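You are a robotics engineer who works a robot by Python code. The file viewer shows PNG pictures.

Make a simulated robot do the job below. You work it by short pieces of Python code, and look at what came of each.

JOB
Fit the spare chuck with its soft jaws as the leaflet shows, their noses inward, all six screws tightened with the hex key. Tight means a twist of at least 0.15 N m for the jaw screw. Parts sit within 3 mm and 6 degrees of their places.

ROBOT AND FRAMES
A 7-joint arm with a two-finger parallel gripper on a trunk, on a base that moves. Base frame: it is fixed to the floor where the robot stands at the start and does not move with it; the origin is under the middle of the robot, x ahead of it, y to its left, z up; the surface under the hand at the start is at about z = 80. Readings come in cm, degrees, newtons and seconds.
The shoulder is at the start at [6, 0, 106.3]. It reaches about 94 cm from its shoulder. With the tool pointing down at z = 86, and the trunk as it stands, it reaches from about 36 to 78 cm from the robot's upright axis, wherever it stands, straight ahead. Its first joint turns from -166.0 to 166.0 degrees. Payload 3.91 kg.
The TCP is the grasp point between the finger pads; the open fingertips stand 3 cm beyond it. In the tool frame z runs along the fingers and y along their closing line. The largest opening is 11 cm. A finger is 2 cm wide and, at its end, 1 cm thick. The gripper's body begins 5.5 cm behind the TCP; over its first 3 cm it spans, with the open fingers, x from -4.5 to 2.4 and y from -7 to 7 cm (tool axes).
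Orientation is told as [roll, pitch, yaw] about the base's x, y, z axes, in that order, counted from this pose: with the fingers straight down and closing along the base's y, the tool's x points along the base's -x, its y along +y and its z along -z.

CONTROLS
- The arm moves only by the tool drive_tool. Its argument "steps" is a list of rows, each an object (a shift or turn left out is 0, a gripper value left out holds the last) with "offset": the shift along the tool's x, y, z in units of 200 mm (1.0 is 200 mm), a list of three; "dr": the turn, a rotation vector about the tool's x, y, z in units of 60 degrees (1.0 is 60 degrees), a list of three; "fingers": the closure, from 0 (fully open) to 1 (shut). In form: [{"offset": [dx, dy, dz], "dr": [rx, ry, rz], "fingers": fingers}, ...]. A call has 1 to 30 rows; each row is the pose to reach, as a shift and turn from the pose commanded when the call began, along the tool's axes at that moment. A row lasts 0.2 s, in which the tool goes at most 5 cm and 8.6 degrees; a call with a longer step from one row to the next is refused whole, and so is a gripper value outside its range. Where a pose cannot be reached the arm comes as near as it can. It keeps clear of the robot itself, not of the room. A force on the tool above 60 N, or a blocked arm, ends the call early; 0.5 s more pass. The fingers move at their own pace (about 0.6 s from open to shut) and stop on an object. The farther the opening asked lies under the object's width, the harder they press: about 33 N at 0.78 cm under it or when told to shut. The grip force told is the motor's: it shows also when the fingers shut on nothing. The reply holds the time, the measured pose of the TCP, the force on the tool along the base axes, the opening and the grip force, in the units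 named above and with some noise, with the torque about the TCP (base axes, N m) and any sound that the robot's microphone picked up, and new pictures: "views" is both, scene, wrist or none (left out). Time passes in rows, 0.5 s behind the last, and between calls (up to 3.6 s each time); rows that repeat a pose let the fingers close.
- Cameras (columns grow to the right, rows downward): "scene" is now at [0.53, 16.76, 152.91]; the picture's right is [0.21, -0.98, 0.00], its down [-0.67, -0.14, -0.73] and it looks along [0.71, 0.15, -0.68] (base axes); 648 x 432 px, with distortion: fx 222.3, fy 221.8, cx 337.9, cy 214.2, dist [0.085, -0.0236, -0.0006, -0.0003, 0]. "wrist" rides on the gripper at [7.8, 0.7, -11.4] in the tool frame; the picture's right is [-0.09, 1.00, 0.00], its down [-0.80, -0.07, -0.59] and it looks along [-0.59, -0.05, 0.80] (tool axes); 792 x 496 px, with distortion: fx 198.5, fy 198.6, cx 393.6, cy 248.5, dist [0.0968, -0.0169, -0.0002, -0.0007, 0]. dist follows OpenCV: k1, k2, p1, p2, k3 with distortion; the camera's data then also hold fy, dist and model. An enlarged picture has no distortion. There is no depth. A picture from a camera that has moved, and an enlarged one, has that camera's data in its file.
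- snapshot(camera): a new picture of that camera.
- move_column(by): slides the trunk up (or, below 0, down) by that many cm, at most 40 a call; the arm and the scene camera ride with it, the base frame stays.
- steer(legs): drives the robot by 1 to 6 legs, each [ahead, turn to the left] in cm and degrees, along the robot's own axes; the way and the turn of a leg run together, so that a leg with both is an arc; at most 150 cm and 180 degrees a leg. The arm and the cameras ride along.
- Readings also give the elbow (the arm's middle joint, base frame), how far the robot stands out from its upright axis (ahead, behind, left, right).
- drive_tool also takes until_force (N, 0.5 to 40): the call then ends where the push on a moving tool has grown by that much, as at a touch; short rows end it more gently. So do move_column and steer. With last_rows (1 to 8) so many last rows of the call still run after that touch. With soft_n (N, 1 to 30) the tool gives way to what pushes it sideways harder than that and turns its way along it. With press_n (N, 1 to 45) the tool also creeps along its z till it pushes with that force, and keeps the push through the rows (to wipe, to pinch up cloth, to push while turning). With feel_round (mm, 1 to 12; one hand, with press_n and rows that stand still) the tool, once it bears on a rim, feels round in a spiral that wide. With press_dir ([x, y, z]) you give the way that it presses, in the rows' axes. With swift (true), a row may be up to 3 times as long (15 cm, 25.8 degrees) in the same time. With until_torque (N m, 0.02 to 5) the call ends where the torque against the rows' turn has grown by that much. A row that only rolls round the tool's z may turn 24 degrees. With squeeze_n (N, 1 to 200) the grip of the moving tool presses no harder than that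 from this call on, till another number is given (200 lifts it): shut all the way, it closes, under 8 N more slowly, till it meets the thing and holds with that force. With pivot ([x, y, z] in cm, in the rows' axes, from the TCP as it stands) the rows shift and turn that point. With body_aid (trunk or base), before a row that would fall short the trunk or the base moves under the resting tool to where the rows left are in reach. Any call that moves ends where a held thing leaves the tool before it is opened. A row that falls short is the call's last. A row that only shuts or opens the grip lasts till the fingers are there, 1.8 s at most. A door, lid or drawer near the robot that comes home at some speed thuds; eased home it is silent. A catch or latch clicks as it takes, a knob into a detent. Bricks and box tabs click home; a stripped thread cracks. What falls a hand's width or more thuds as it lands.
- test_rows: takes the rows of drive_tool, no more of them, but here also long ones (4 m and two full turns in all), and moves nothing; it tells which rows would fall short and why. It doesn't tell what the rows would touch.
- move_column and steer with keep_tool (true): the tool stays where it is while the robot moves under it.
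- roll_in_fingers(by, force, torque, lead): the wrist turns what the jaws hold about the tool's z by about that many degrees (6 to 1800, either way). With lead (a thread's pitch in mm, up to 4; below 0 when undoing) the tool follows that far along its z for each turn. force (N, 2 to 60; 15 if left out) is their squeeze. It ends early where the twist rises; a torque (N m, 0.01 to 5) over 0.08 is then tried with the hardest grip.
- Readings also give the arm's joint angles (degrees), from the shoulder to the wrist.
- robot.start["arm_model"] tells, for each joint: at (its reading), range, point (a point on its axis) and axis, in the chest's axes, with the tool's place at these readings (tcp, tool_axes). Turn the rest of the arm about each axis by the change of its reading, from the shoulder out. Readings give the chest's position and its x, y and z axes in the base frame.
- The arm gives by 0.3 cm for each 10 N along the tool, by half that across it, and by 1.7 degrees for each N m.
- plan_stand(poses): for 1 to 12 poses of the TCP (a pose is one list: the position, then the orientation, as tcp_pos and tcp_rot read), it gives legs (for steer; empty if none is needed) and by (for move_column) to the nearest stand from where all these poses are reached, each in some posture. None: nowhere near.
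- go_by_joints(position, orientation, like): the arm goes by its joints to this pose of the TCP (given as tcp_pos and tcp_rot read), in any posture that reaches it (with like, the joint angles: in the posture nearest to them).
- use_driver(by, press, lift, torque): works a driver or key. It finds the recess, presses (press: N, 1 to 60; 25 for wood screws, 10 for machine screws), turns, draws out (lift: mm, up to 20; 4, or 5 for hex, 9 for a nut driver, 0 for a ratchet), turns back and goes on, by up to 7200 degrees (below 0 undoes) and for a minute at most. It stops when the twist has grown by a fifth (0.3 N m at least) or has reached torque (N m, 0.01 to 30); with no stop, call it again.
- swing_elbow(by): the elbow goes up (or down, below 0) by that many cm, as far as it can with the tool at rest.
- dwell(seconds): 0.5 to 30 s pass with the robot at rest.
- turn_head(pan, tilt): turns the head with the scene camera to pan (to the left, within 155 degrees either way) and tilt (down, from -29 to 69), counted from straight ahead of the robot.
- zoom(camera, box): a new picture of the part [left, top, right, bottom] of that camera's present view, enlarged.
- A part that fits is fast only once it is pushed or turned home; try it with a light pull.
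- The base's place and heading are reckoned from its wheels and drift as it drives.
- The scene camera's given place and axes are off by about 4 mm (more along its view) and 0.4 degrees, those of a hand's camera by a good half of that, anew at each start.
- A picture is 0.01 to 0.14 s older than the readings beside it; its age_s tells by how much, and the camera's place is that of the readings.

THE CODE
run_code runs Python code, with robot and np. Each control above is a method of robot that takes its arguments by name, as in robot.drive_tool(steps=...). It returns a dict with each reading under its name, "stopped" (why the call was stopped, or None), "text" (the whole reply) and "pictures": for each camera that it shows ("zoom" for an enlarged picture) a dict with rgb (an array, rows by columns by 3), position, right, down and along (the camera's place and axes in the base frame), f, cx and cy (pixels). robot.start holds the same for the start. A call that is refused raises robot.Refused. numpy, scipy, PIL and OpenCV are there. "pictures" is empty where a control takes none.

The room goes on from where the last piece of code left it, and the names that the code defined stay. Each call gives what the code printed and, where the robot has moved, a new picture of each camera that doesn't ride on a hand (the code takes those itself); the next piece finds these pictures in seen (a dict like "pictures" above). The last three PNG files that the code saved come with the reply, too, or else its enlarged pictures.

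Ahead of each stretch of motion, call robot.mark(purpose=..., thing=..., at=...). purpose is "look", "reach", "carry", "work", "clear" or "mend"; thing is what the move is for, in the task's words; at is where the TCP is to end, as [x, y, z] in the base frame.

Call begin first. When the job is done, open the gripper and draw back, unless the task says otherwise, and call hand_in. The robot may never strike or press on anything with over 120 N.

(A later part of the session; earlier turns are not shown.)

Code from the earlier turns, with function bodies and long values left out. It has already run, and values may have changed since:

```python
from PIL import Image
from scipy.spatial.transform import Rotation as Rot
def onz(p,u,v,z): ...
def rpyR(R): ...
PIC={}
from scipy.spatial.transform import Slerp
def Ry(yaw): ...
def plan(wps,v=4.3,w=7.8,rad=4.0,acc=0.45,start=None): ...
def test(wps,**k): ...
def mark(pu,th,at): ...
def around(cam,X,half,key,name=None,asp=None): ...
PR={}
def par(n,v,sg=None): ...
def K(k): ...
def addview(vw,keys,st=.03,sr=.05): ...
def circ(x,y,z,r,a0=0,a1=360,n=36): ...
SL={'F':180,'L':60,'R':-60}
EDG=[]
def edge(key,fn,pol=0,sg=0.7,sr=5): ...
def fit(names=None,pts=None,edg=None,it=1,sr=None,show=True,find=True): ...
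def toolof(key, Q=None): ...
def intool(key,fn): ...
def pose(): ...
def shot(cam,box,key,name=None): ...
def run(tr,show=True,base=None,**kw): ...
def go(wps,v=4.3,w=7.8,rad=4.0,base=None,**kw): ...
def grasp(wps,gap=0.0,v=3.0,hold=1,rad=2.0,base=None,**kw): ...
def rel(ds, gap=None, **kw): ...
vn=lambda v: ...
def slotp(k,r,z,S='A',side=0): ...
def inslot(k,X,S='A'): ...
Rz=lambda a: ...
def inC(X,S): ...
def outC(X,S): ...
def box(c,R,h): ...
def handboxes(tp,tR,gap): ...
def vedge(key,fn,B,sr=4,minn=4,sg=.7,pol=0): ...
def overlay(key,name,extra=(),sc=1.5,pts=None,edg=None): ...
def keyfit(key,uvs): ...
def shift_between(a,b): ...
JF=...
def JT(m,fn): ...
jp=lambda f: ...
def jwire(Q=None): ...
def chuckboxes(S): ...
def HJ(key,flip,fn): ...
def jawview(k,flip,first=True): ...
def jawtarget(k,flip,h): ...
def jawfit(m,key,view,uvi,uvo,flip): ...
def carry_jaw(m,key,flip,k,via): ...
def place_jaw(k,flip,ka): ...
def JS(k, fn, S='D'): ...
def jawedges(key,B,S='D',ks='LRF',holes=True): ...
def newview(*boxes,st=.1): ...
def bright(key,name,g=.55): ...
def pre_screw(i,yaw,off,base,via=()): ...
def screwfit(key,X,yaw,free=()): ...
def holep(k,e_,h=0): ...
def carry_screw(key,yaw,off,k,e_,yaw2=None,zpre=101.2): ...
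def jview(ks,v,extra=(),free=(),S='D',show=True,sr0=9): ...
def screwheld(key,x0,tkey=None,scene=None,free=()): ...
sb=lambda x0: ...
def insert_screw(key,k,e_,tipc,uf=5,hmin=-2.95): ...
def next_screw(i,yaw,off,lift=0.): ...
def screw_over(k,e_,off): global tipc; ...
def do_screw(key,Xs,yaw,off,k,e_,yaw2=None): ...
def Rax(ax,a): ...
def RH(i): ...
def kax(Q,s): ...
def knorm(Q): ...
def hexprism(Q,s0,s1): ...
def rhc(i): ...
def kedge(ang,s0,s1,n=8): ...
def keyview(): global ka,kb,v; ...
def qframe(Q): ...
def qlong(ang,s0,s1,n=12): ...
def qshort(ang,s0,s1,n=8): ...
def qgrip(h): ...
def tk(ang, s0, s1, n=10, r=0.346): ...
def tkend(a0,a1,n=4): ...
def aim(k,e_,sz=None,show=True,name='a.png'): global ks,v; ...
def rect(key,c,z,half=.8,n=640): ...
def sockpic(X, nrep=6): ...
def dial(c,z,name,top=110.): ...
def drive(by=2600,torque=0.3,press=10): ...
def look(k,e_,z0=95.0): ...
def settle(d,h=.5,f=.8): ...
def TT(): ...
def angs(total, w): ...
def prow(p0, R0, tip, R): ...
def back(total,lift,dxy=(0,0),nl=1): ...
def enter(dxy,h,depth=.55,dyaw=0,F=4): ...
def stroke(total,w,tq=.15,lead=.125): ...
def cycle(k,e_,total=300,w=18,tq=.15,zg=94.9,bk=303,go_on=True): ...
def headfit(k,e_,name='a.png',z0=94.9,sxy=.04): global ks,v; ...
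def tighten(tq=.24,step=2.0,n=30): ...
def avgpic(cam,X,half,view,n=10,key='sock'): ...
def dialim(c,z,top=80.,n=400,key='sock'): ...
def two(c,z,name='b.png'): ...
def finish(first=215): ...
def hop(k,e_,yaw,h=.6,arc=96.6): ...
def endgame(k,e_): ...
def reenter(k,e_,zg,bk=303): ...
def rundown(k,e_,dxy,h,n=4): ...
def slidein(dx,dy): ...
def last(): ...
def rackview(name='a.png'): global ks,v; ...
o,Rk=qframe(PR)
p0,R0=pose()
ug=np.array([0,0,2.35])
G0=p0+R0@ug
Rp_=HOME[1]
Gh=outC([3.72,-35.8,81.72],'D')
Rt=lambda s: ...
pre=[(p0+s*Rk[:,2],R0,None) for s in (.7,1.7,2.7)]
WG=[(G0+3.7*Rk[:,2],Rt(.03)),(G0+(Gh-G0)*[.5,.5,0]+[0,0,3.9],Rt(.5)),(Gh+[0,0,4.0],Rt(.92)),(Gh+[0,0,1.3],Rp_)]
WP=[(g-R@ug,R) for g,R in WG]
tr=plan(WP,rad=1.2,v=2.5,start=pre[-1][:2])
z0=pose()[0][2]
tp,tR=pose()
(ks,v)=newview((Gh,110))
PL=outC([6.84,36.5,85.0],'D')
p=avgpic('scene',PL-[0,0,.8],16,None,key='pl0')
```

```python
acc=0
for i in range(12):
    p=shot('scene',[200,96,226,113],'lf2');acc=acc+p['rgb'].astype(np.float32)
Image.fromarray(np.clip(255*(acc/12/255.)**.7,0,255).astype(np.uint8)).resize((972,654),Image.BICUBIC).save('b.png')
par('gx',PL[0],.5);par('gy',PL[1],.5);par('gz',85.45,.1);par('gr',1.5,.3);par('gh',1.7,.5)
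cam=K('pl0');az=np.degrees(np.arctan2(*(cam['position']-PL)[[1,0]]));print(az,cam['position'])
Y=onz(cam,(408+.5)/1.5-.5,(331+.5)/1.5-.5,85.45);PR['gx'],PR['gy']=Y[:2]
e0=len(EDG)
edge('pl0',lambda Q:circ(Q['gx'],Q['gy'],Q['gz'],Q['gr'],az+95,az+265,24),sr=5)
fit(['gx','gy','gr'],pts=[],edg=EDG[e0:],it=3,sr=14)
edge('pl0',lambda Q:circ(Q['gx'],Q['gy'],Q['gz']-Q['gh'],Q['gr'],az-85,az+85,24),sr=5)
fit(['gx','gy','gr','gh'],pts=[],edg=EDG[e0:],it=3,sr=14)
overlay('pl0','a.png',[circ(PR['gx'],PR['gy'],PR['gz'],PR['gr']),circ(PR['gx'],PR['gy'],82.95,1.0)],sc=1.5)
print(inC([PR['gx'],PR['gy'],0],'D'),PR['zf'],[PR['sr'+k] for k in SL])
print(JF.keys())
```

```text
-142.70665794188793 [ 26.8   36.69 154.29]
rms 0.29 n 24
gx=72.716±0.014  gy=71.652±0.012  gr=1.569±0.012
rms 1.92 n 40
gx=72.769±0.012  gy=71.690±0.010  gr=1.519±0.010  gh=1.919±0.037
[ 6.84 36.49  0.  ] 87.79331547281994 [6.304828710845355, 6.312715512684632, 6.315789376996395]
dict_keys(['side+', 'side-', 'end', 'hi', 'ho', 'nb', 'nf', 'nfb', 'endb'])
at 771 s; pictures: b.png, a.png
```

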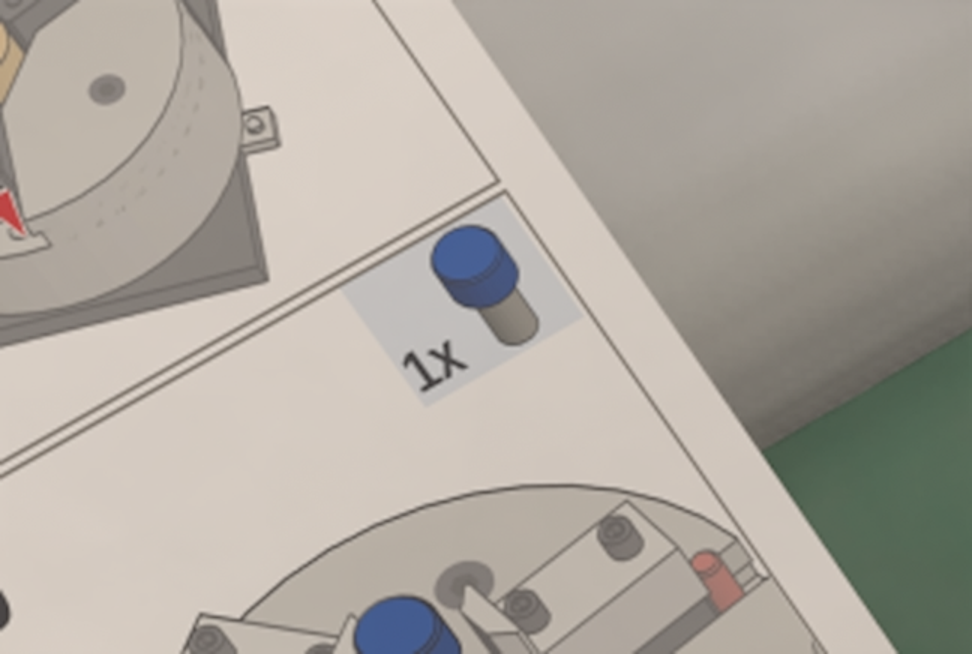

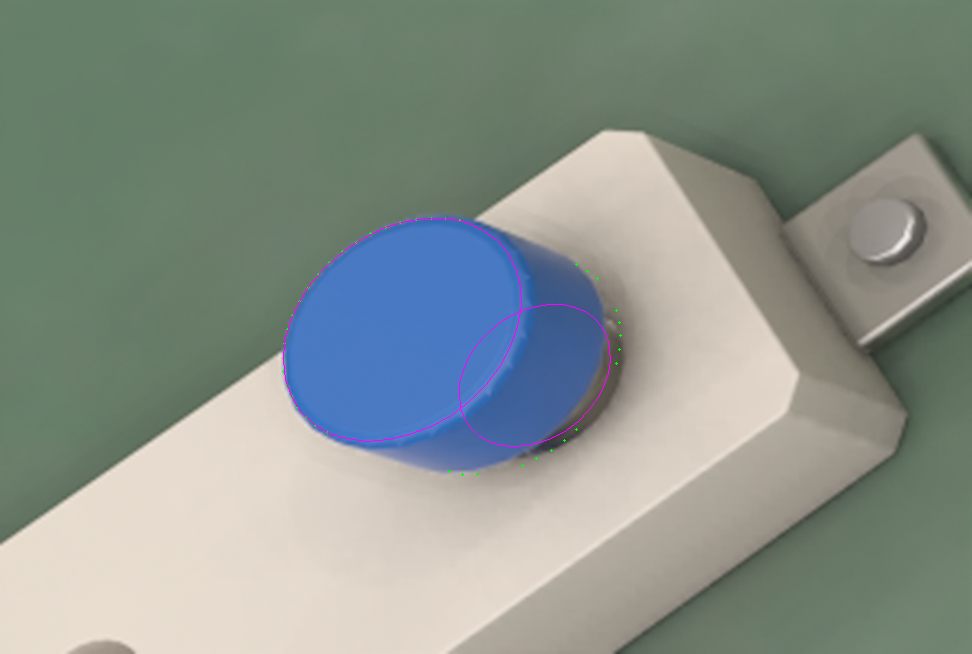

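```python
for f in JF:
    X=np.array(JF[f](PR),float);print(f,X[0],X[-1])
for k in SL:
    X=JS(k,JF['nf'])(PR);print(k,inslot(k,X[0],'D'),inslot(k,X[-1],'D'))
print({k:round(x,3) for k,x in PR.items() if k[0] in 'jn'})
acc=0
CC=np.array([PR['cxD'],PR['cyD'],93.])
p=avgpic('scene',CC,16,None,key='cc0');p.pop('view');Image.fromarray(np.clip(255*(p['rgb']/255.)**.8,0,255).astype(np.uint8)).resize((972,654),Image.BICUBIC).save('a.png')
```

```text
side+ [-3.17  1.59  0.  ] [1.73 1.59 0.  ]
side- [-3.17 -1.59  0.  ] [ 1.73 -1.59  0.  ]
end [-3.5  -1.27  0.  ] [-3.5   1.27  0.  ]
hi [2.67 0.   0.  ] [ 2.67 -0.    0.  ]
ho [-1.73  0.    0.  ] [-1.73 -0.    0.  ]
nb [ 3.04 -1.27  1.38] [3.04 1.27 1.38]
nf [ 3.98 -0.65  1.38] [3.98 0.65 1.38]
nfb [ 3.98 -0.65 -2.4 ] [ 3.98  0.65 -2.4 ]
endb [-3.5  -1.27 -2.4 ] [-3.5   1.27 -2.4 ]
F [[2.32 0.69 7.36]] [[ 2.32 -0.6   7.36]]
L [[2.32 0.69 7.36]] [[ 2.32 -0.6   7.36]]
R [[2.34 0.78 7.36]] [[ 2.33 -0.51  7.36]]
{'jz': 82.607, 'jw': 1.593, 'jo': 3.496, 'jn0': 3.038, 'jn1': 3.981, 'jnh': 1.381, 'jnw': 0.808, 'jhr': 0.469, 'jt': 2.4, 'jCx': 58.459, 'jCy': 68.162, 'jCt': -63.6, 'jBx': 86.664, 'jBy': 81.362, 'jBt': -88.565, 'jAx': 82.134, 'jAy': 95.131, 'jAt': -11.266, 'jzt': 93.77, 'jrL': 6.3, 'jsL': 0.048, 'jaL': -0.008, 'jrR': 6.32, 'jsR': 0.103, 'jaR': -0.481, 'jrF': 6.3, 'jsF': 0.061, 'jaF': 0.2}
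at 771 s; pictures: a.png
```

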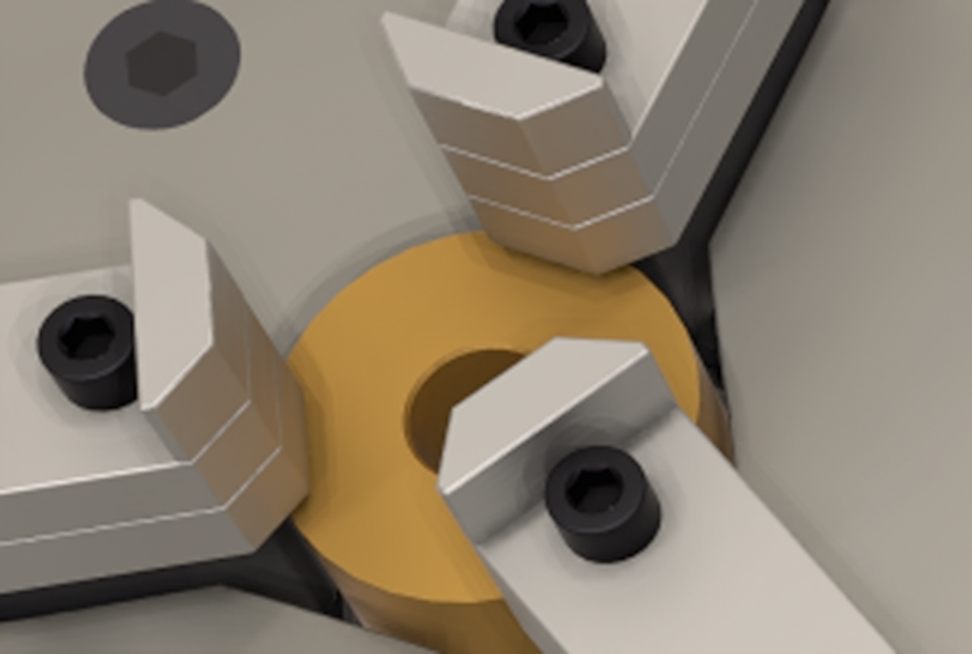

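```python
p0,R0=pose()
Rq=Ry(PR['thD']+60);OFF=np.array([.95,0,0])
Pg=np.array([PR['gx'],PR['gy'],85.45-.85+3.0])-Rq@OFF
mark('clear','hex key',p0-4*R0[:,2])
run([(p0+[0,0,.1],R0,2.4)],base=(p0,R0))
(ks,v)=newview((Gh,110));bright(ks[0],'a.png',.7)
p1,R1=pose()
sl=Slerp([0,1],Rot.from_matrix([R1,Rq]));Rt=lambda s:sl([s]).as_matrix()[0]
WP=[(p1-3*R1[:,2]+[0,0,2.5],R1,2.4),(np.array([76.,14,102.]),Rt(.3),5.0),(np.array([74.,52,102.]),Rt(.78),5.0),(Pg+[0,0,6.5],Rq,5.0),(Pg+[0,0,2.4],Rq,5.0)]
test(WP)
for p,R,g in plan(WP): print(np.round(inC(p+3*R[:,2],'D'),1),np.round(rpyR(R)),np.round(inC(p+R@[7.8,.7,-11.4],'D'),0))
```

```text
t 771.1 pos [78.32, -2.12, 83.74] rot [0.4, 45.1, -83.0] F [0.0, -0.1, 0.2] T [0.0, 0.02, -0.02] gap 2.4 gf 0.0 q [8.4, 69.6, -28.2, 74.0, 53.3, 88.8, 14.7] chz 110.37 STOP: None
  >> joints allow a turn about the tool's z of: [160.0, -250.0]
25 rows: every row is in reach
[  3.6 -36.1  83.3] [  0.  45. -83.] [  4. -41.  99.]
[  3.5 -36.4  86.6] [  1.  45. -81.] [  4. -41. 102.]
[  3.3 -33.8  88.9] [  5.  44. -71.] [  4. -38. 105.]
[  3.1 -30.9  91.1] [  8.  42. -62.] [  3. -35. 107.]
[  2.9 -28.   93.3] [ 11.  40. -53.] [  3. -32. 109.]
[  2.7 -25.   95.5] [ 14.  38. -45.] [  2. -29. 111.]
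[  2.6 -22.1  97.6] [ 16.  36. -37.] [  2. -26. 114.]
[  2.5 -19.   99.1] [ 17.  33. -29.] [  1. -23. 115.]
[  2.6 -15.4  99.5] [ 18.  30. -22.] [  1. -19. 115.]
[  2.8 -11.6  99.5] [ 19.  27. -15.] [  1. -15. 115.]
[ 3.1 -7.9 99.4] [19. 24. -8.] [  1. -11. 115.]
[ 3.3 -4.2 99.4] [19. 21. -1.] [  1.  -8. 115.]
[ 3.6 -0.4 99.3] [18. 18.  6.] [  0.  -4. 115.]
[ 3.9  3.3 99.2] [17. 16. 12.] [  0.  -1. 115.]
[ 4.2  7.1 99.2] [16. 13. 19.] [  1.   3. 115.]
[ 4.5 10.8 99.1] [15. 10. 26.] [  1.   6. 114.]
[ 4.9 14.6 99.1] [13.  8. 32.] [  1.  10. 114.]
[ 5.2 18.3 98.4] [11.  6. 38.] [  1.  13. 113.]
[ 5.6 22.1 97.1] [ 9.  4. 44.] [  1.  17. 112.]
[ 6.1 25.9 95.6] [ 7.  3. 50.] [  2.  20. 110.]
[ 6.5 29.7 94.1] [ 5.  2. 55.] [  2.  24. 109.]
[ 6.9 33.5 92.6] [ 2.  1. 61.] [  2.  27. 107.]
[ 7.3 36.8 90.8] [ 0.  0. 67.] [  3.  30. 105.]
[ 7.3 37.3 88.3] [ 0.  0. 67.] [  3.  31. 103.]
[ 7.3 37.3 87. ] [ 0.  0. 67.] [  3.  31. 101.]
at 771 s; pictures: scene, a.png
```

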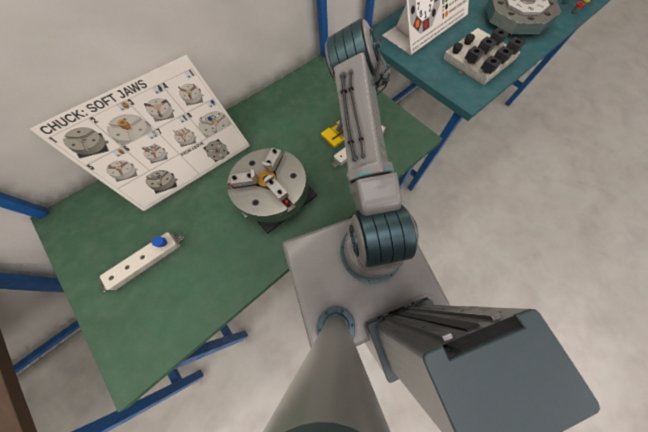

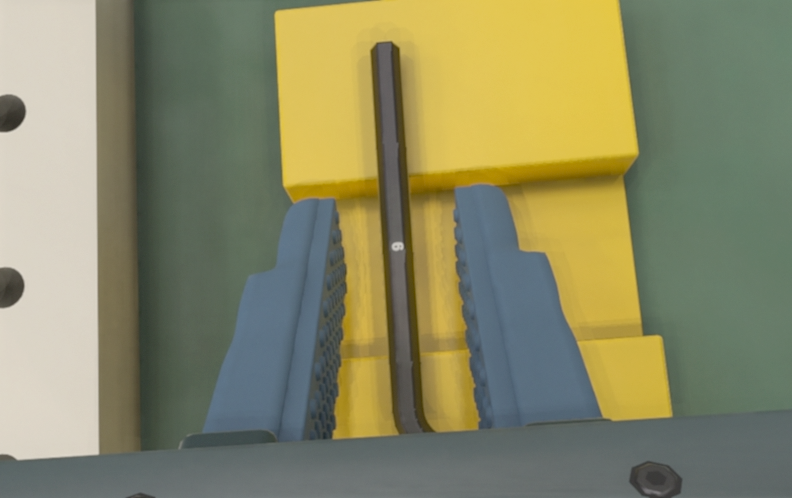

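```python
mark('reach','blue plug',Pg)
go(WP,base=(p1,R1))
G=np.array([PR['gx'],PR['gy'],85.45])
(ks,v)=newview((G-[0,0,1],60),[150,30,650,343]);bright(ks[0],'a.png',.7);bright(ks[1],'c.png',.7)
around('scene',G+[0,0,1],30,'k9s');bright('k9s','b.png',.7)
```

```text
t 776.7 pos [73.0, 72.63, 89.92] rot [0.0, 0.2, 66.9] F [-0.5, 0.9, -0.7] T [-0.02, 0.0, 0.04] gap 4.96 gf 0.1 q [-67.7, 57.9, -5.0, 67.3, 5.1, 55.2, -19.0] chz 110.41 STOP: None
  >> joints allow a turn about the tool's z of: [220.0, -180.0]
at 777 s; pictures: scene, a.png, c.png, b.png
```

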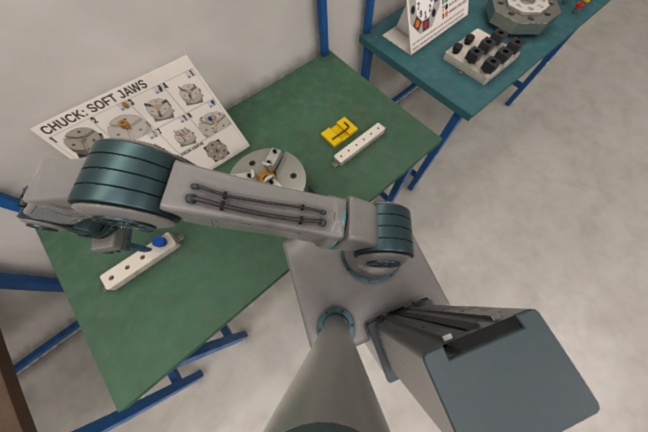

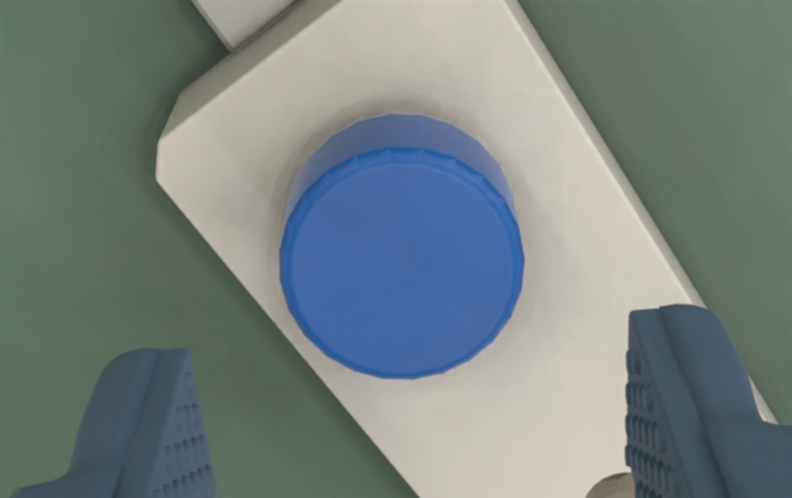

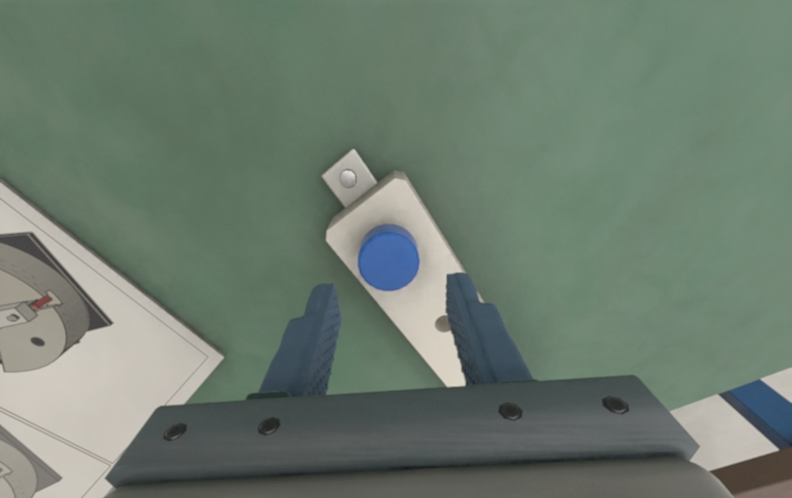

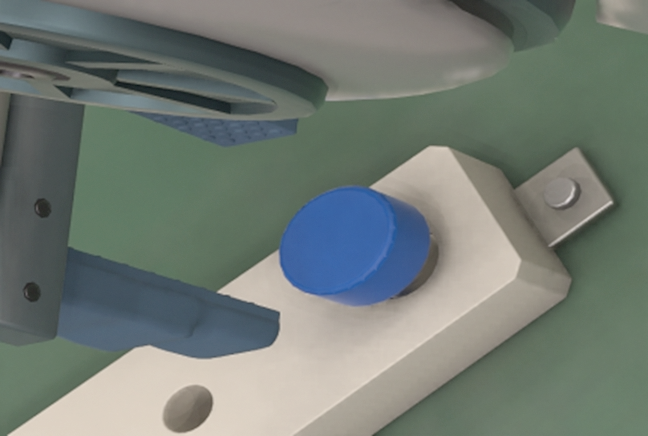

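```python
k0=ks[0];e0=len(EDG);tp,tR=toolof(k0);yw=rpyR(tR)[2]
addview('v_k9s',['k9s'],.3,.3)
par('gx',PR['gx'],.5);par('gy',PR['gy'],.5);par('gz',85.4,.3);par('gr',1.56,.1);par('gh',1.5,.3)
Y=onz(K(k0),402,263,85.4);PR['gx'],PR['gy']=Y[:2]
top=lambda a0,a1:(lambda Q:circ(Q['gx'],Q['gy'],Q['gz'],Q['gr'],a0,a1,24))
bot=lambda a0,a1:(lambda Q:circ(Q['gx'],Q['gy'],Q['gz']-Q['gh'],Q['gr'],a0,a1,14))
edge(k0,top(yw-95,yw+95),sr=4);fit(['gx','gy','gz'],pts=[],edg=EDG[e0:],it=3,sr=10,show=False)
edge(k0,bot(yw+125,yw+235),sr=4);fit(['gx','gy','gz','gh'],pts=[],edg=EDG[e0:],it=3,sr=10)
e1=len(EDG)
edge('k9s',top(az+95,az+265),sr=4);fit(vn('v_k9s'),pts=[],edg=EDG[e1:],it=3,sr=14,show=False)
edge('k9s',bot(az-85,az-25),sr=3);edge('k9s',bot(az+55,az+85),sr=3)
fit(['gx','gy','gz','gr','gh']+vn('v_k9s'),pts=[],edg=EDG[e0:],it=3)
print('plug top in tool',(np.array([PR['gx'],PR['gy'],PR['gz']])-tp)@tR,{n:round(PR[n],2) for n in vn('v_k9s')})
FT=[tp+np.array([[x,s*(2.48+y),3] for x,y in ((-1,0),(1,0),(1,1),(-1,1),(-1,0))])@tR.T for s in (1,-1)]
overlay(k0,'a.png',FT,sc=1.2);overlay('k9s','b.png',FT,sc=1.5)
```

```text
rms 0.4 n 38
gx=72.774±0.014  gy=71.459±0.027  gz=85.440±0.055  gh=1.310±0.054
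rms 0.43 n 89
gx=72.830±0.017  gy=71.566±0.031  gz=85.186±0.087  gr=1.577±0.010  gh=1.415±0.032
plug top in tool [ 0.85 -0.05  4.79] {'v_k9s_tx': -0.02, 'v_k9s_ty': -0.04, 'v_k9s_tz': 0.04, 'v_k9s_rx': 0.01, 'v_k9s_ry': 0.11, 'v_k9s_rz': -0.0}
at 777 s; pictures: a.png, b.png
```

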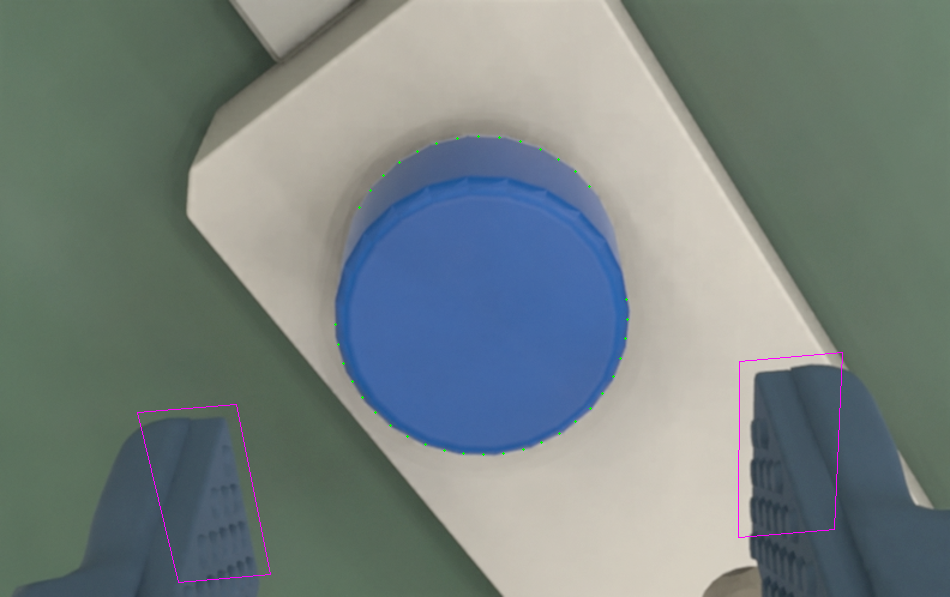

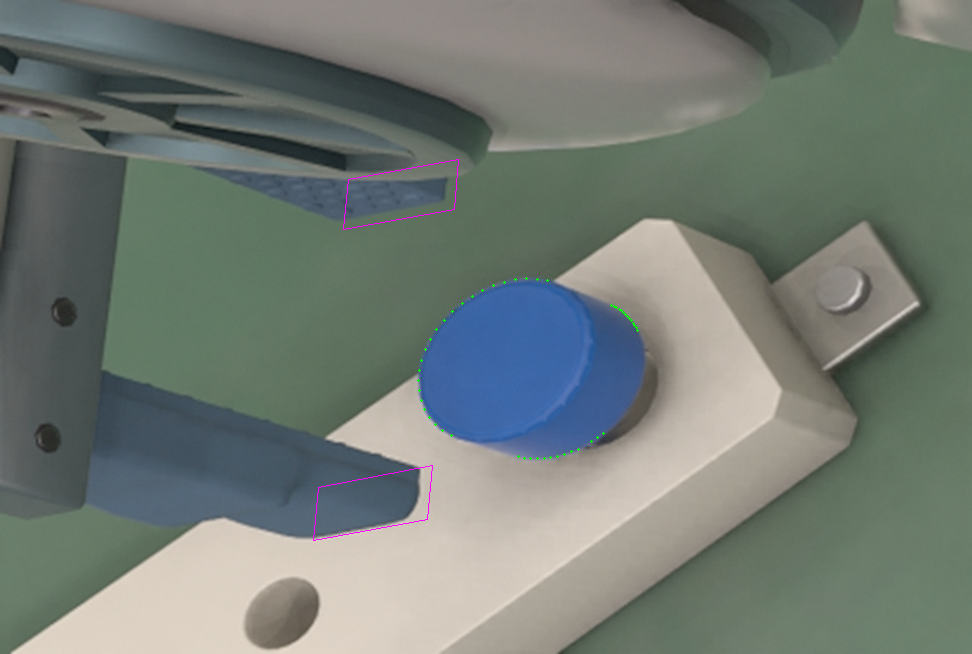

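```python
p0,R0=pose()
pe=p0+R0@np.array([.05,-.05,2.58])
mark('reach','blue plug',pe)
grasp([(pe,R0,4.2)],gap=0,v=1.3,base=(p0,R0))
(ks,v)=newview((G-[0,0,.5],60));k0=ks[0]
def plugfit(k0,name='a.png',free=('hx','hy','hz')):
    e0=len(EDG)
    ht=lambda a0,a1,dz=0,n=12:intool(k0,lambda Q:np.c_[Q['hx']+Q['gr']*np.cos(np.radians(np.linspace(a0,a1,n))),Q['hy']+Q['gr']*np.sin(np.radians(np.linspace(a0,a1,n))),np.full(n,Q['hz']+dz*Q['gh'])])
    edge(k0,ht(140,220),sr=4);edge(k0,ht(-55,55,1,16),sr=4)
    fit(list(free),pts=[],edg=EDG[e0:],it=3,sr=10)
    overlay(k0,name,[ht(0,360,0,48)(PR)],sc=1.2)
par('hx',.86,.15);par('hy',0,.05);par('hz',2.1,.15)
plugfit(k0)
around('scene',G+[0,0,1],30,'k9s');bright('k9s','b.png',.7)
```

```text
t 778.6 pos [73.1, 72.38, 87.32] rot [0.0, 0.2, 66.9] F [0.4, -0.9, 0.6] T [-0.03, 0.01, -0.03] gap 3.05 gf 32.9 q [-67.5, 60.2, -4.7, 67.2, 5.0, 52.9, -19.0] chz 110.41 STOP: None
  >> mean force: [-0.12, -0.22, 0.38] | joints allow a turn about the tool's z of: [220.0, -180.0]
rms 0.43 n 28
hx=0.802±0.009  hy=0.004±0.005  hz=2.284±0.017
at 779 s; pictures: scene, a.png, b.png
```

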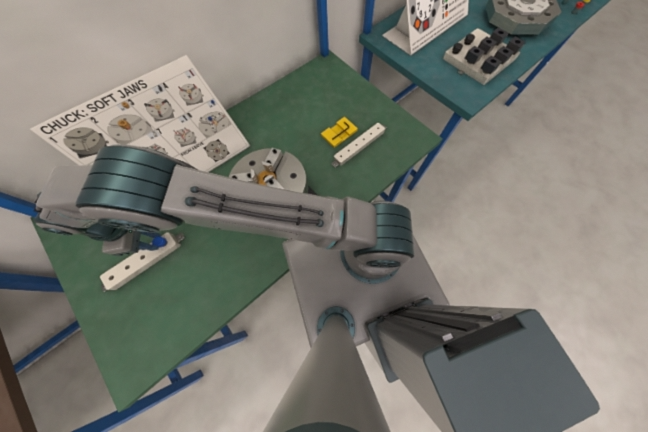

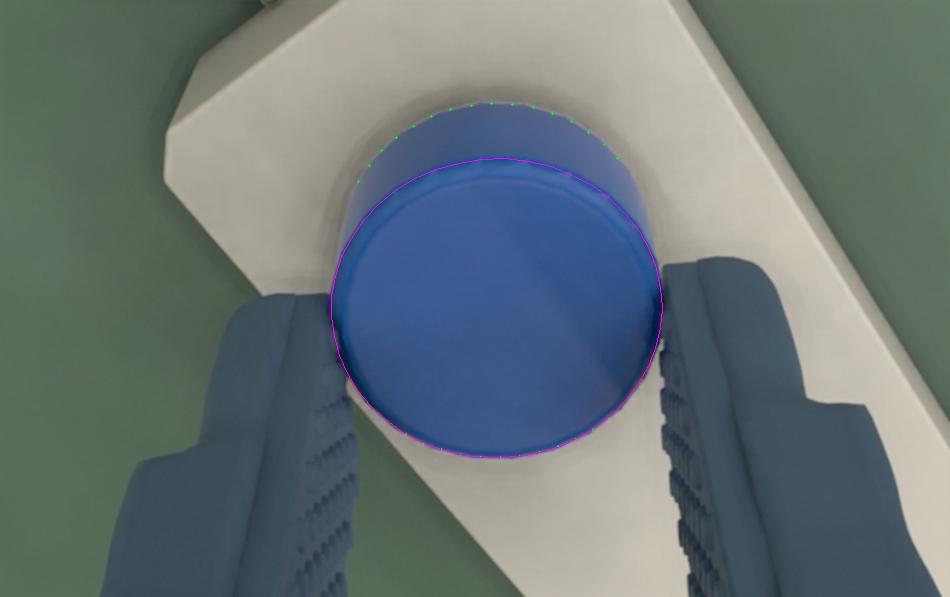

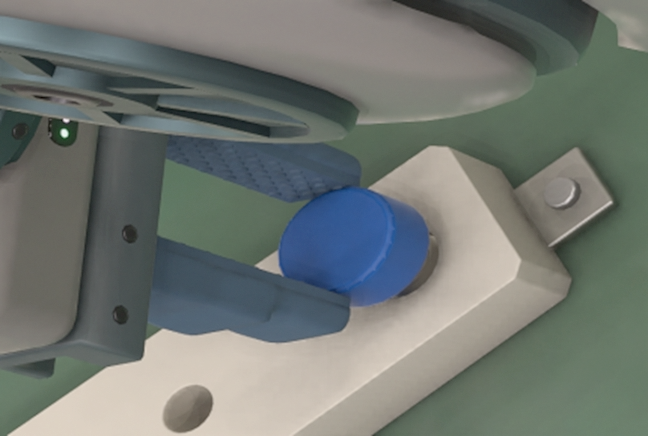

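```python
p0,R0=pose();hT=np.array([.83,0,6.75])
C0=np.array([PR['cxD'],PR['cyD'],91.2])
pe=C0+[0,0,1.5]-Rq@hT
pre=[(p0+[0,0,s],R0,None) for s in (.5,1.4,2.7)]
u=(p0-pe)*[1,1,0];u/=np.linalg.norm(u)
WP=[(p0+[0,0,7.5],R0),(pe+13*u+[0,0,6.0],Rq),(pe+[0,0,5.2],Rq),(pe,Rq)]
tr=plan(WP,rad=3,start=pre[-1][:2],v=3.8)
for p,R,g in tr: print(np.round(inC(p+R@hT,'D'),1),end=' ')
mark('carry','blue plug',pe-[0,0,4.4])
run(pre+tr,base=(p0,R0))
(ks,v)=newview((C0+[0,0,2],70),[150,30,650,343]);bright(ks[0],'a.png',.7);bright(ks[1],'c.png',.7)
around('scene',C0+[0,0,3],24,'k9s');bright('k9s','b.png',.7)
```

```text
[ 6.9 36.5 85. ] [ 6.7 35.8 88.1] [ 6.1 32.7 89.9] [ 5.5 29.5 91.3] [ 4.9 26.2 92.8] [ 4.3 23.  94.2] [ 3.7 19.7 95.6] [ 3.1 16.4 97.1] [ 2.5 13.1 98.3] [ 1.8  9.6 98.5] [ 1.1  6.  98.3] [ 0.5  2.5 98.1] [ 0.   0.1 96.1] [ 0.   0.  93.8] [ 0.   0.  92.7] t 782.6 pos [70.72, 35.31, 99.1] rot [0.1, -0.1, 67.0] F [-0.4, 0.4, -1.3] T [0.01, 0.01, 0.0] gap 3.05 gf 33.2 q [-41.9, 19.9, -10.4, 122.3, 5.8, 38.1, -53.6] chz 110.31 STOP: None
  >> joints allow a turn about the tool's z of: [280.0, -180.0]
at 783 s; pictures: scene, a.png, c.png, b.png
```

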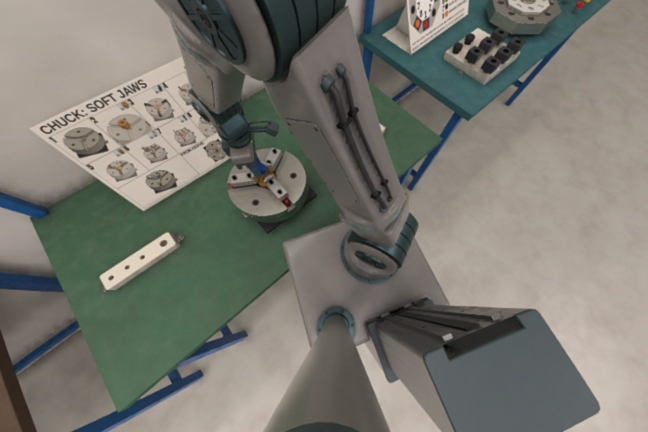

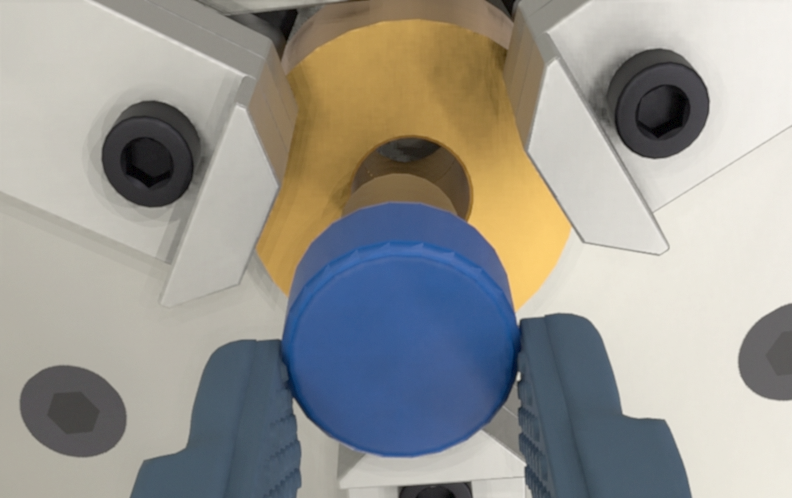

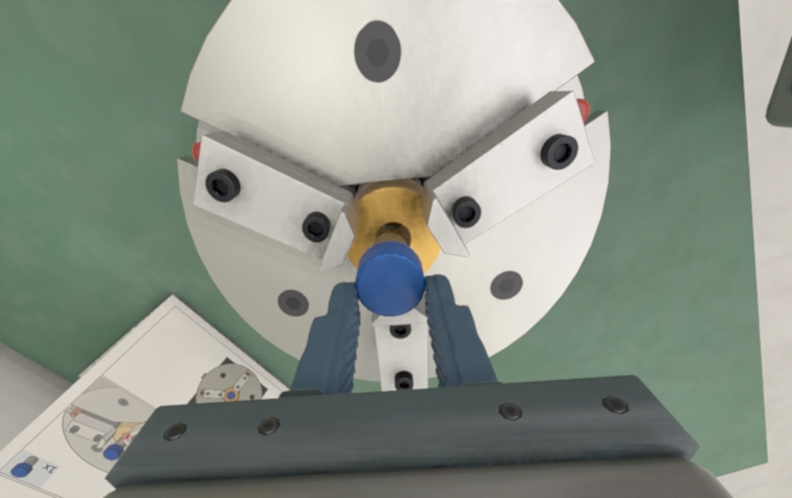

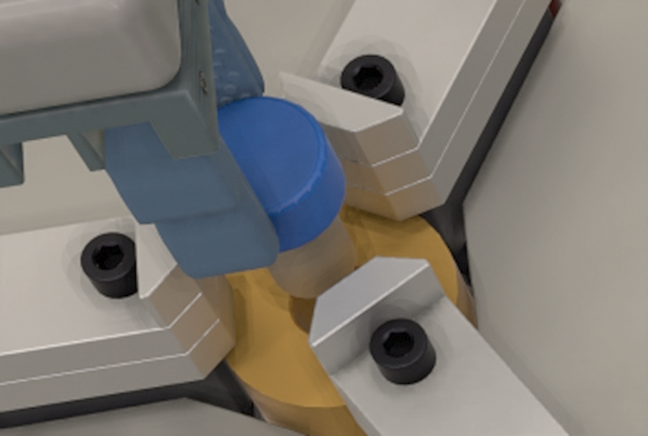

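```python
k0=ks[0];tp,tR=toolof(k0)
pbox=[box(tp+tR@np.array([.83,0,3.0]),tR@Rz(a),np.array([1.45,1.45,.9])) for a in (0,30,60)]+[box(tp+tR@np.array([.83,0,5.3]),tR,np.array([1.0,1.0,1.6]))]
jview(ks,v,extra=pbox)
tp,tR=toolof(k0);yw=rpyR(tR)[2]
# bore
par('ox',C0[0],.1);par('oy',C0[1],.1);par('oz',91.2,.03);par('orr',1.03,.05)
eb=len(EDG)
edge(k0,lambda Q:circ(Q['ox'],Q['oy'],Q['oz'],Q['orr'],yw+180-85,yw+180+115,26),sr=3)
fit(['ox','oy','orr'],pts=[],edg=EDG[eb:],it=3,sr=7)
# plug in hand with tilt
par('hx',.83,.1);par('hy',0,.05);par('hz',2.2,.12);par('ha',0,2);par('hb',0,.5);par('hl',4.45,.3);par('hr',.97,.04)
def pc(rn,s,a0,a1,n=14):
    def f(Q):
        a=np.radians(np.linspace(a0,a1,n));r=Q[rn];d=Q[s] if s else 0
        Rh=Rot.from_rotvec(np.radians([-Q['hb'],Q['ha'],0])).as_matrix()
        return np.c_[r*np.cos(a),r*np.sin(a),np.full(n,d)]@Rh.T+[Q['hx'],Q['hy'],Q['hz']]
    return intool(k0,f)
ep=len(EDG)
edge(k0,pc('gr',None,120,240),sr=4);edge(k0,pc('gr','gh',-55,55),sr=4)
fit(['hx','hy','hz','ha'],pts=[],edg=EDG[ep:],it=3,sr=8)
edge(k0,pc('hr','hl',-60,60),sr=4)
fit(['hx','hy','hz','ha','hb','hl'],pts=[],edg=EDG[ep:],it=3,sr=8)
addview('v_k9s',['k9s'],.3,.3);es=len(EDG)
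Bx=chuckboxes('D')+handboxes(tp,tR,3.05)+pbox
for k in 'FR':
    for f in ('side+','side-'): vedge('k9s',JS(k,JF[f]),[b for b in Bx if np.linalg.norm(b[0]-slotp(k,PR['sr'+k]-.25,PR['sz']+1.17,'D'))>.01],sr=3)
overlay(k0,'a.png',[pc('hr','hl',0,360,40)(PR),circ(PR['ox'],PR['oy'],PR['oz'],PR['orr'])],sc=1.3)
noses=[JS(k,lambda Q:[[3.04,-1.59,1.38],[3.2,-1.59,1.38],[3.98,-.81,1.38],[3.98,.81,1.38],[3.2,1.59,1.38],[3.04,1.59,1.38],[3.04,-1.59,1.38]])(PR) for k in SL]
overlay('k9s','b.png',[pc('hr','hl',0,360,40)(PR),pc('gr',None,0,360,40)(PR),pc('gr','gh',0,360,40)(PR),circ(PR['ox'],PR['oy'],PR['oz'],PR['orr'])]+noses,sc=1.6)
tipP=pc('hr','hl',0,330,12)(PR).mean(0);print('tip-bore',tipP-[PR['ox'],PR['oy'],PR['oz']],'bore-centre',np.array([PR['ox'],PR['oy']])-C0[:2])
```

```text
rms 0.45 n 195

rms 0.96 n 22
ox=70.353±0.009  oy=34.654±0.014  orr=1.073±0.011
rms 0.62 n 28
hx=0.855±0.027  hy=0.014±0.005  hz=2.214±0.023  ha=-0.451±1.312
rms 0.56 n 42
hx=0.840±0.019  hy=0.014±0.006  hz=2.217±0.021  ha=0.361±0.887  hb=-0.014±0.161  hl=4.355±0.148
tip-bore [ 0.22 -0.08  1.45] bore-centre [-0.    0.01]
at 783 s; pictures: a.png, b.png
```

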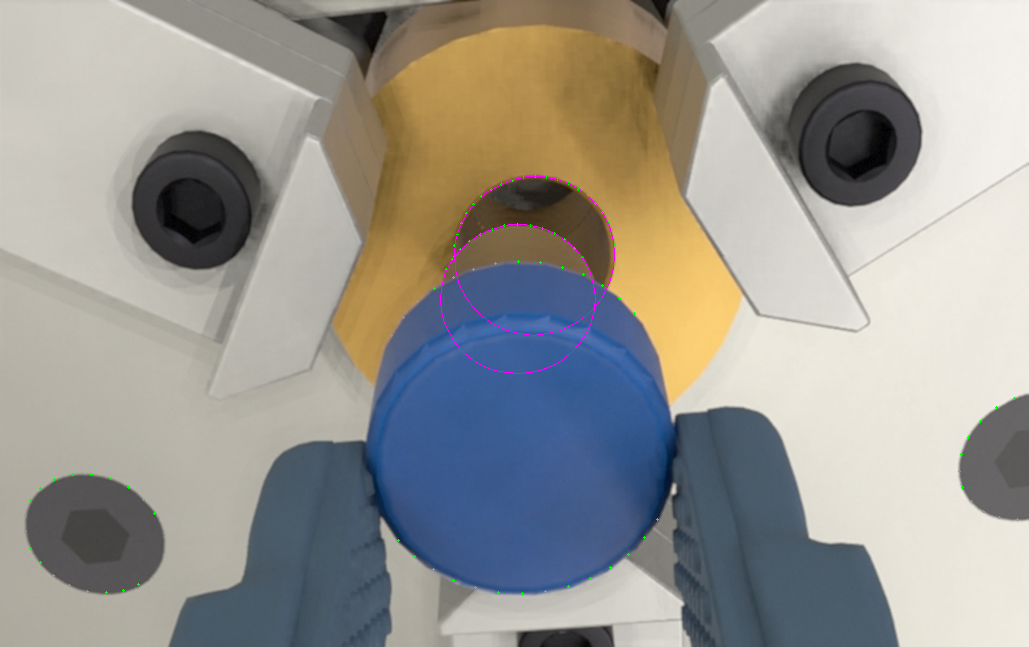

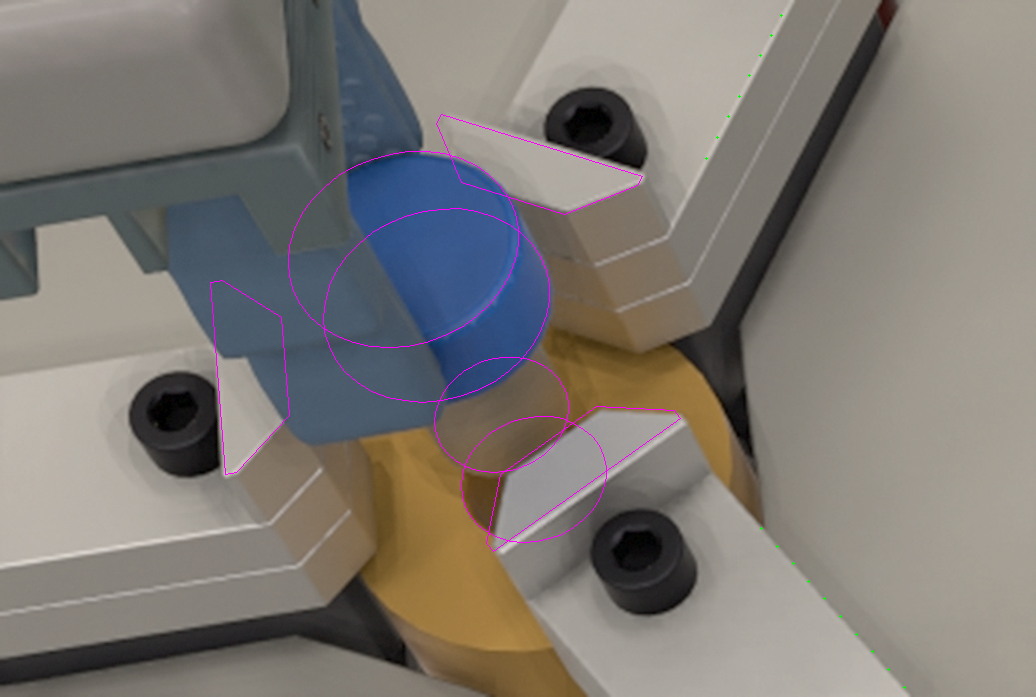

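```python
rel([[-.12,.04,-.35],[-.19,.07,-.7],[-.19,.07,-.95]],until_force=4)
def plugview():
    global ks,v,k0
    (ks,v)=newview((C0+[0,0,1.5],70),[150,30,650,343]);k0=ks[0];tp,tR=toolof(k0)
    pbox=[box(tp+tR@np.array([.83,0,3.0]),tR@Rz(a),np.array([1.45,1.45,.9])) for a in (0,30,60)]+[box(tp+tR@np.array([.83,0,5.3]),tR,np.array([1.0,1.0,1.6]))]
    jview(ks,v,extra=pbox)
    ep=len(EDG)
    edge(k0,pc('gr',None,130,230),sr=3);edge(k0,pc('gr','gh',-55,55),sr=3)
    fit(['hx','hy'],pts=[],edg=EDG[ep:],it=2,sr=5)
    overlay(k0,'a.png',[pc('hr','hl',0,360,40)(PR),circ(PR['ox'],PR['oy'],PR['oz'],PR['orr'])],sc=1.3)
    tipP=pc('hr','hl',0,330,12)(PR).mean(0);d=tipP-[PR['ox'],PR['oy'],PR['oz']];print('tip-bore',d)
    around('scene',C0+[0,0,2.5],24,'k9s');PIC['k9s']['view']='v_k9s'
    overlay('k9s','b.png',[pc('hr','hl',0,360,40)(PR),pc('gr',None,0,360,40)(PR),circ(PR['ox'],PR['oy'],PR['oz'],PR['orr'])],sc=1.5)
    return d
d=plugview()
```

```text
t 783.6 pos [70.73, 35.42, 98.29] rot [0.1, -0.1, 67.0] F [-0.3, -0.7, -0.4] T [0.02, -0.01, 0.0] gap 3.05 gf 33.5 q [-41.8, 20.8, -10.0, 122.8, 6.1, 36.6, -53.7] chz 110.31 STOP: None
  >> joints allow a turn about the tool's z of: [280.0, -180.0]
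rms 0.48 n 177

rms 1.1 n 28
hx=0.838±0.003  hy=0.015±0.005
tip-bore [0.03 0.06 0.6 ]
at 784 s; pictures: scene, a.png, b.png
```

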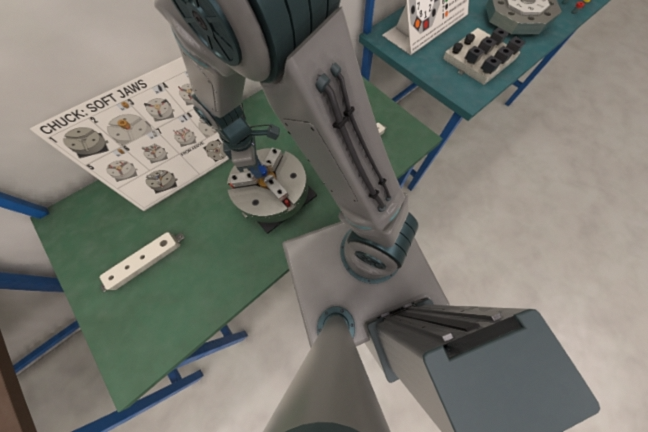

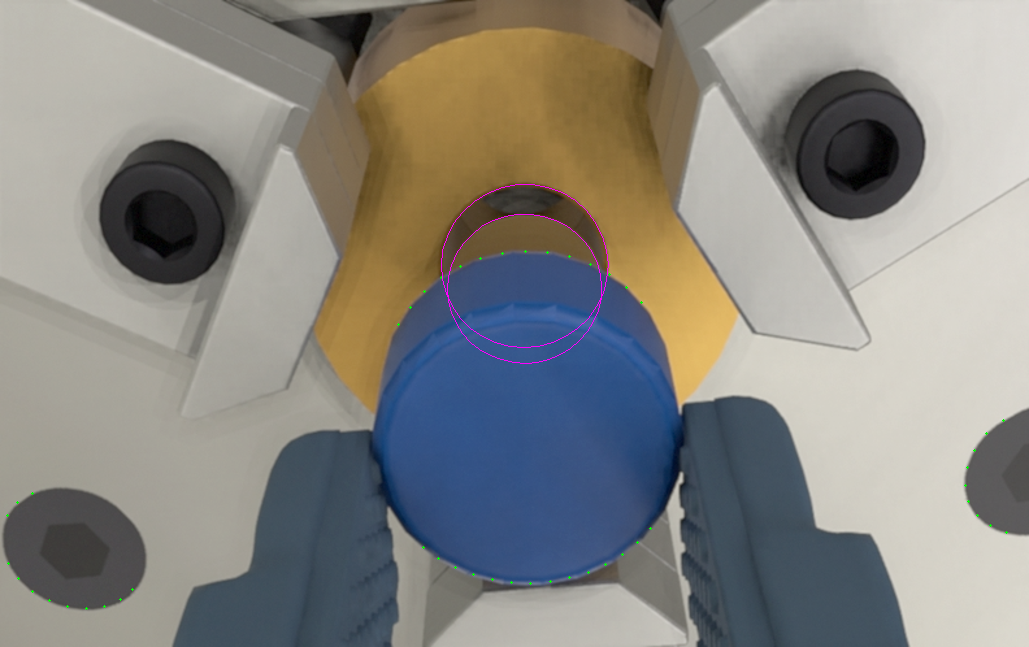

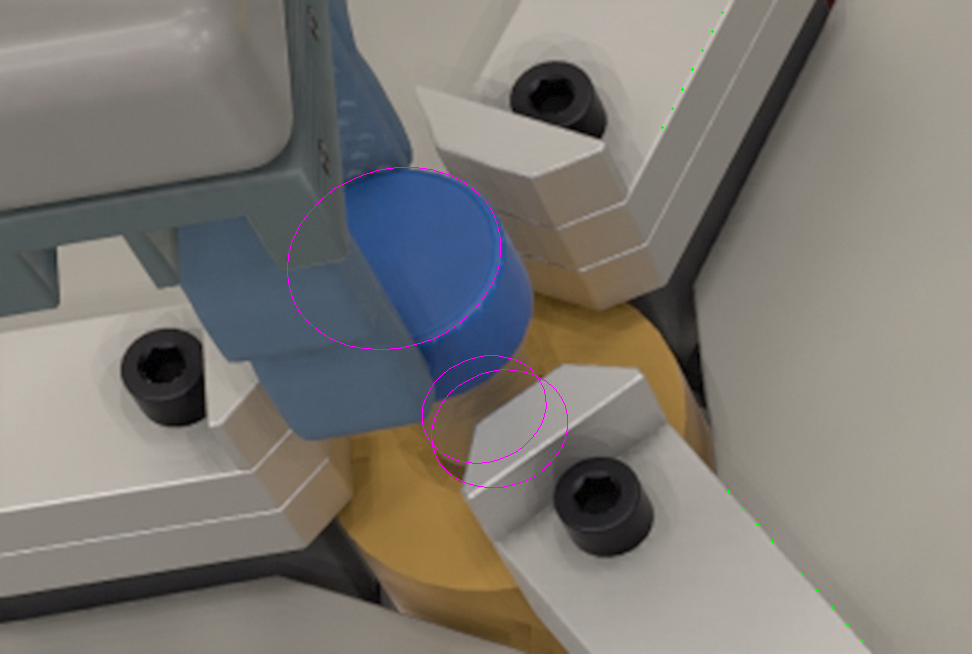

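```python
z0=pose()[0][2]
r=rel([[-.015,-.03,-.25]]+[[-.02,-.04,-x] for x in (.5,.75,1.05,1.45,1.9,2.35,2.75,3.05,3.3,3.5,3.65,3.8,3.95)],until_force=5)
print(z0-pose()[0][2])
d=plugview()
print('head bottom above bush',(pc('gr','gh',0,330,12)(PR).mean(0)[2]-91.2))
```

```text
t 786.5 pos [70.59, 35.13, 94.93] rot [0.0, -0.1, 67.1] F [-0.3, -0.3, 1.6] T [-0.08, -0.05, 0.04] gap 3.05 gf 32.7 q [-40.7, 24.8, -8.8, 123.9, 7.0, 31.5, -54.5] chz 110.31 STOP: stopped in row 12: the force on the tool changed by as much as was asked; the commanded pose now lies on the row's line, as far along as the tool got
  >> joints allow a turn about the tool's z of: [280.0, -180.0] | stopped in row 12: the force on the tool changed by as much as was asked; the commanded pose now lies on the row's line, as far along as the tool got
3.1880678956348163
rms 0.45 n 80

rms 0.72 n 28
hx=0.856±0.003  hy=0.010±0.005
tip-bore [ 0.01 -0.01 -2.71]
head bottom above bush 0.2253590753796857
at 786 s; pictures: scene, a.png, b.png
```

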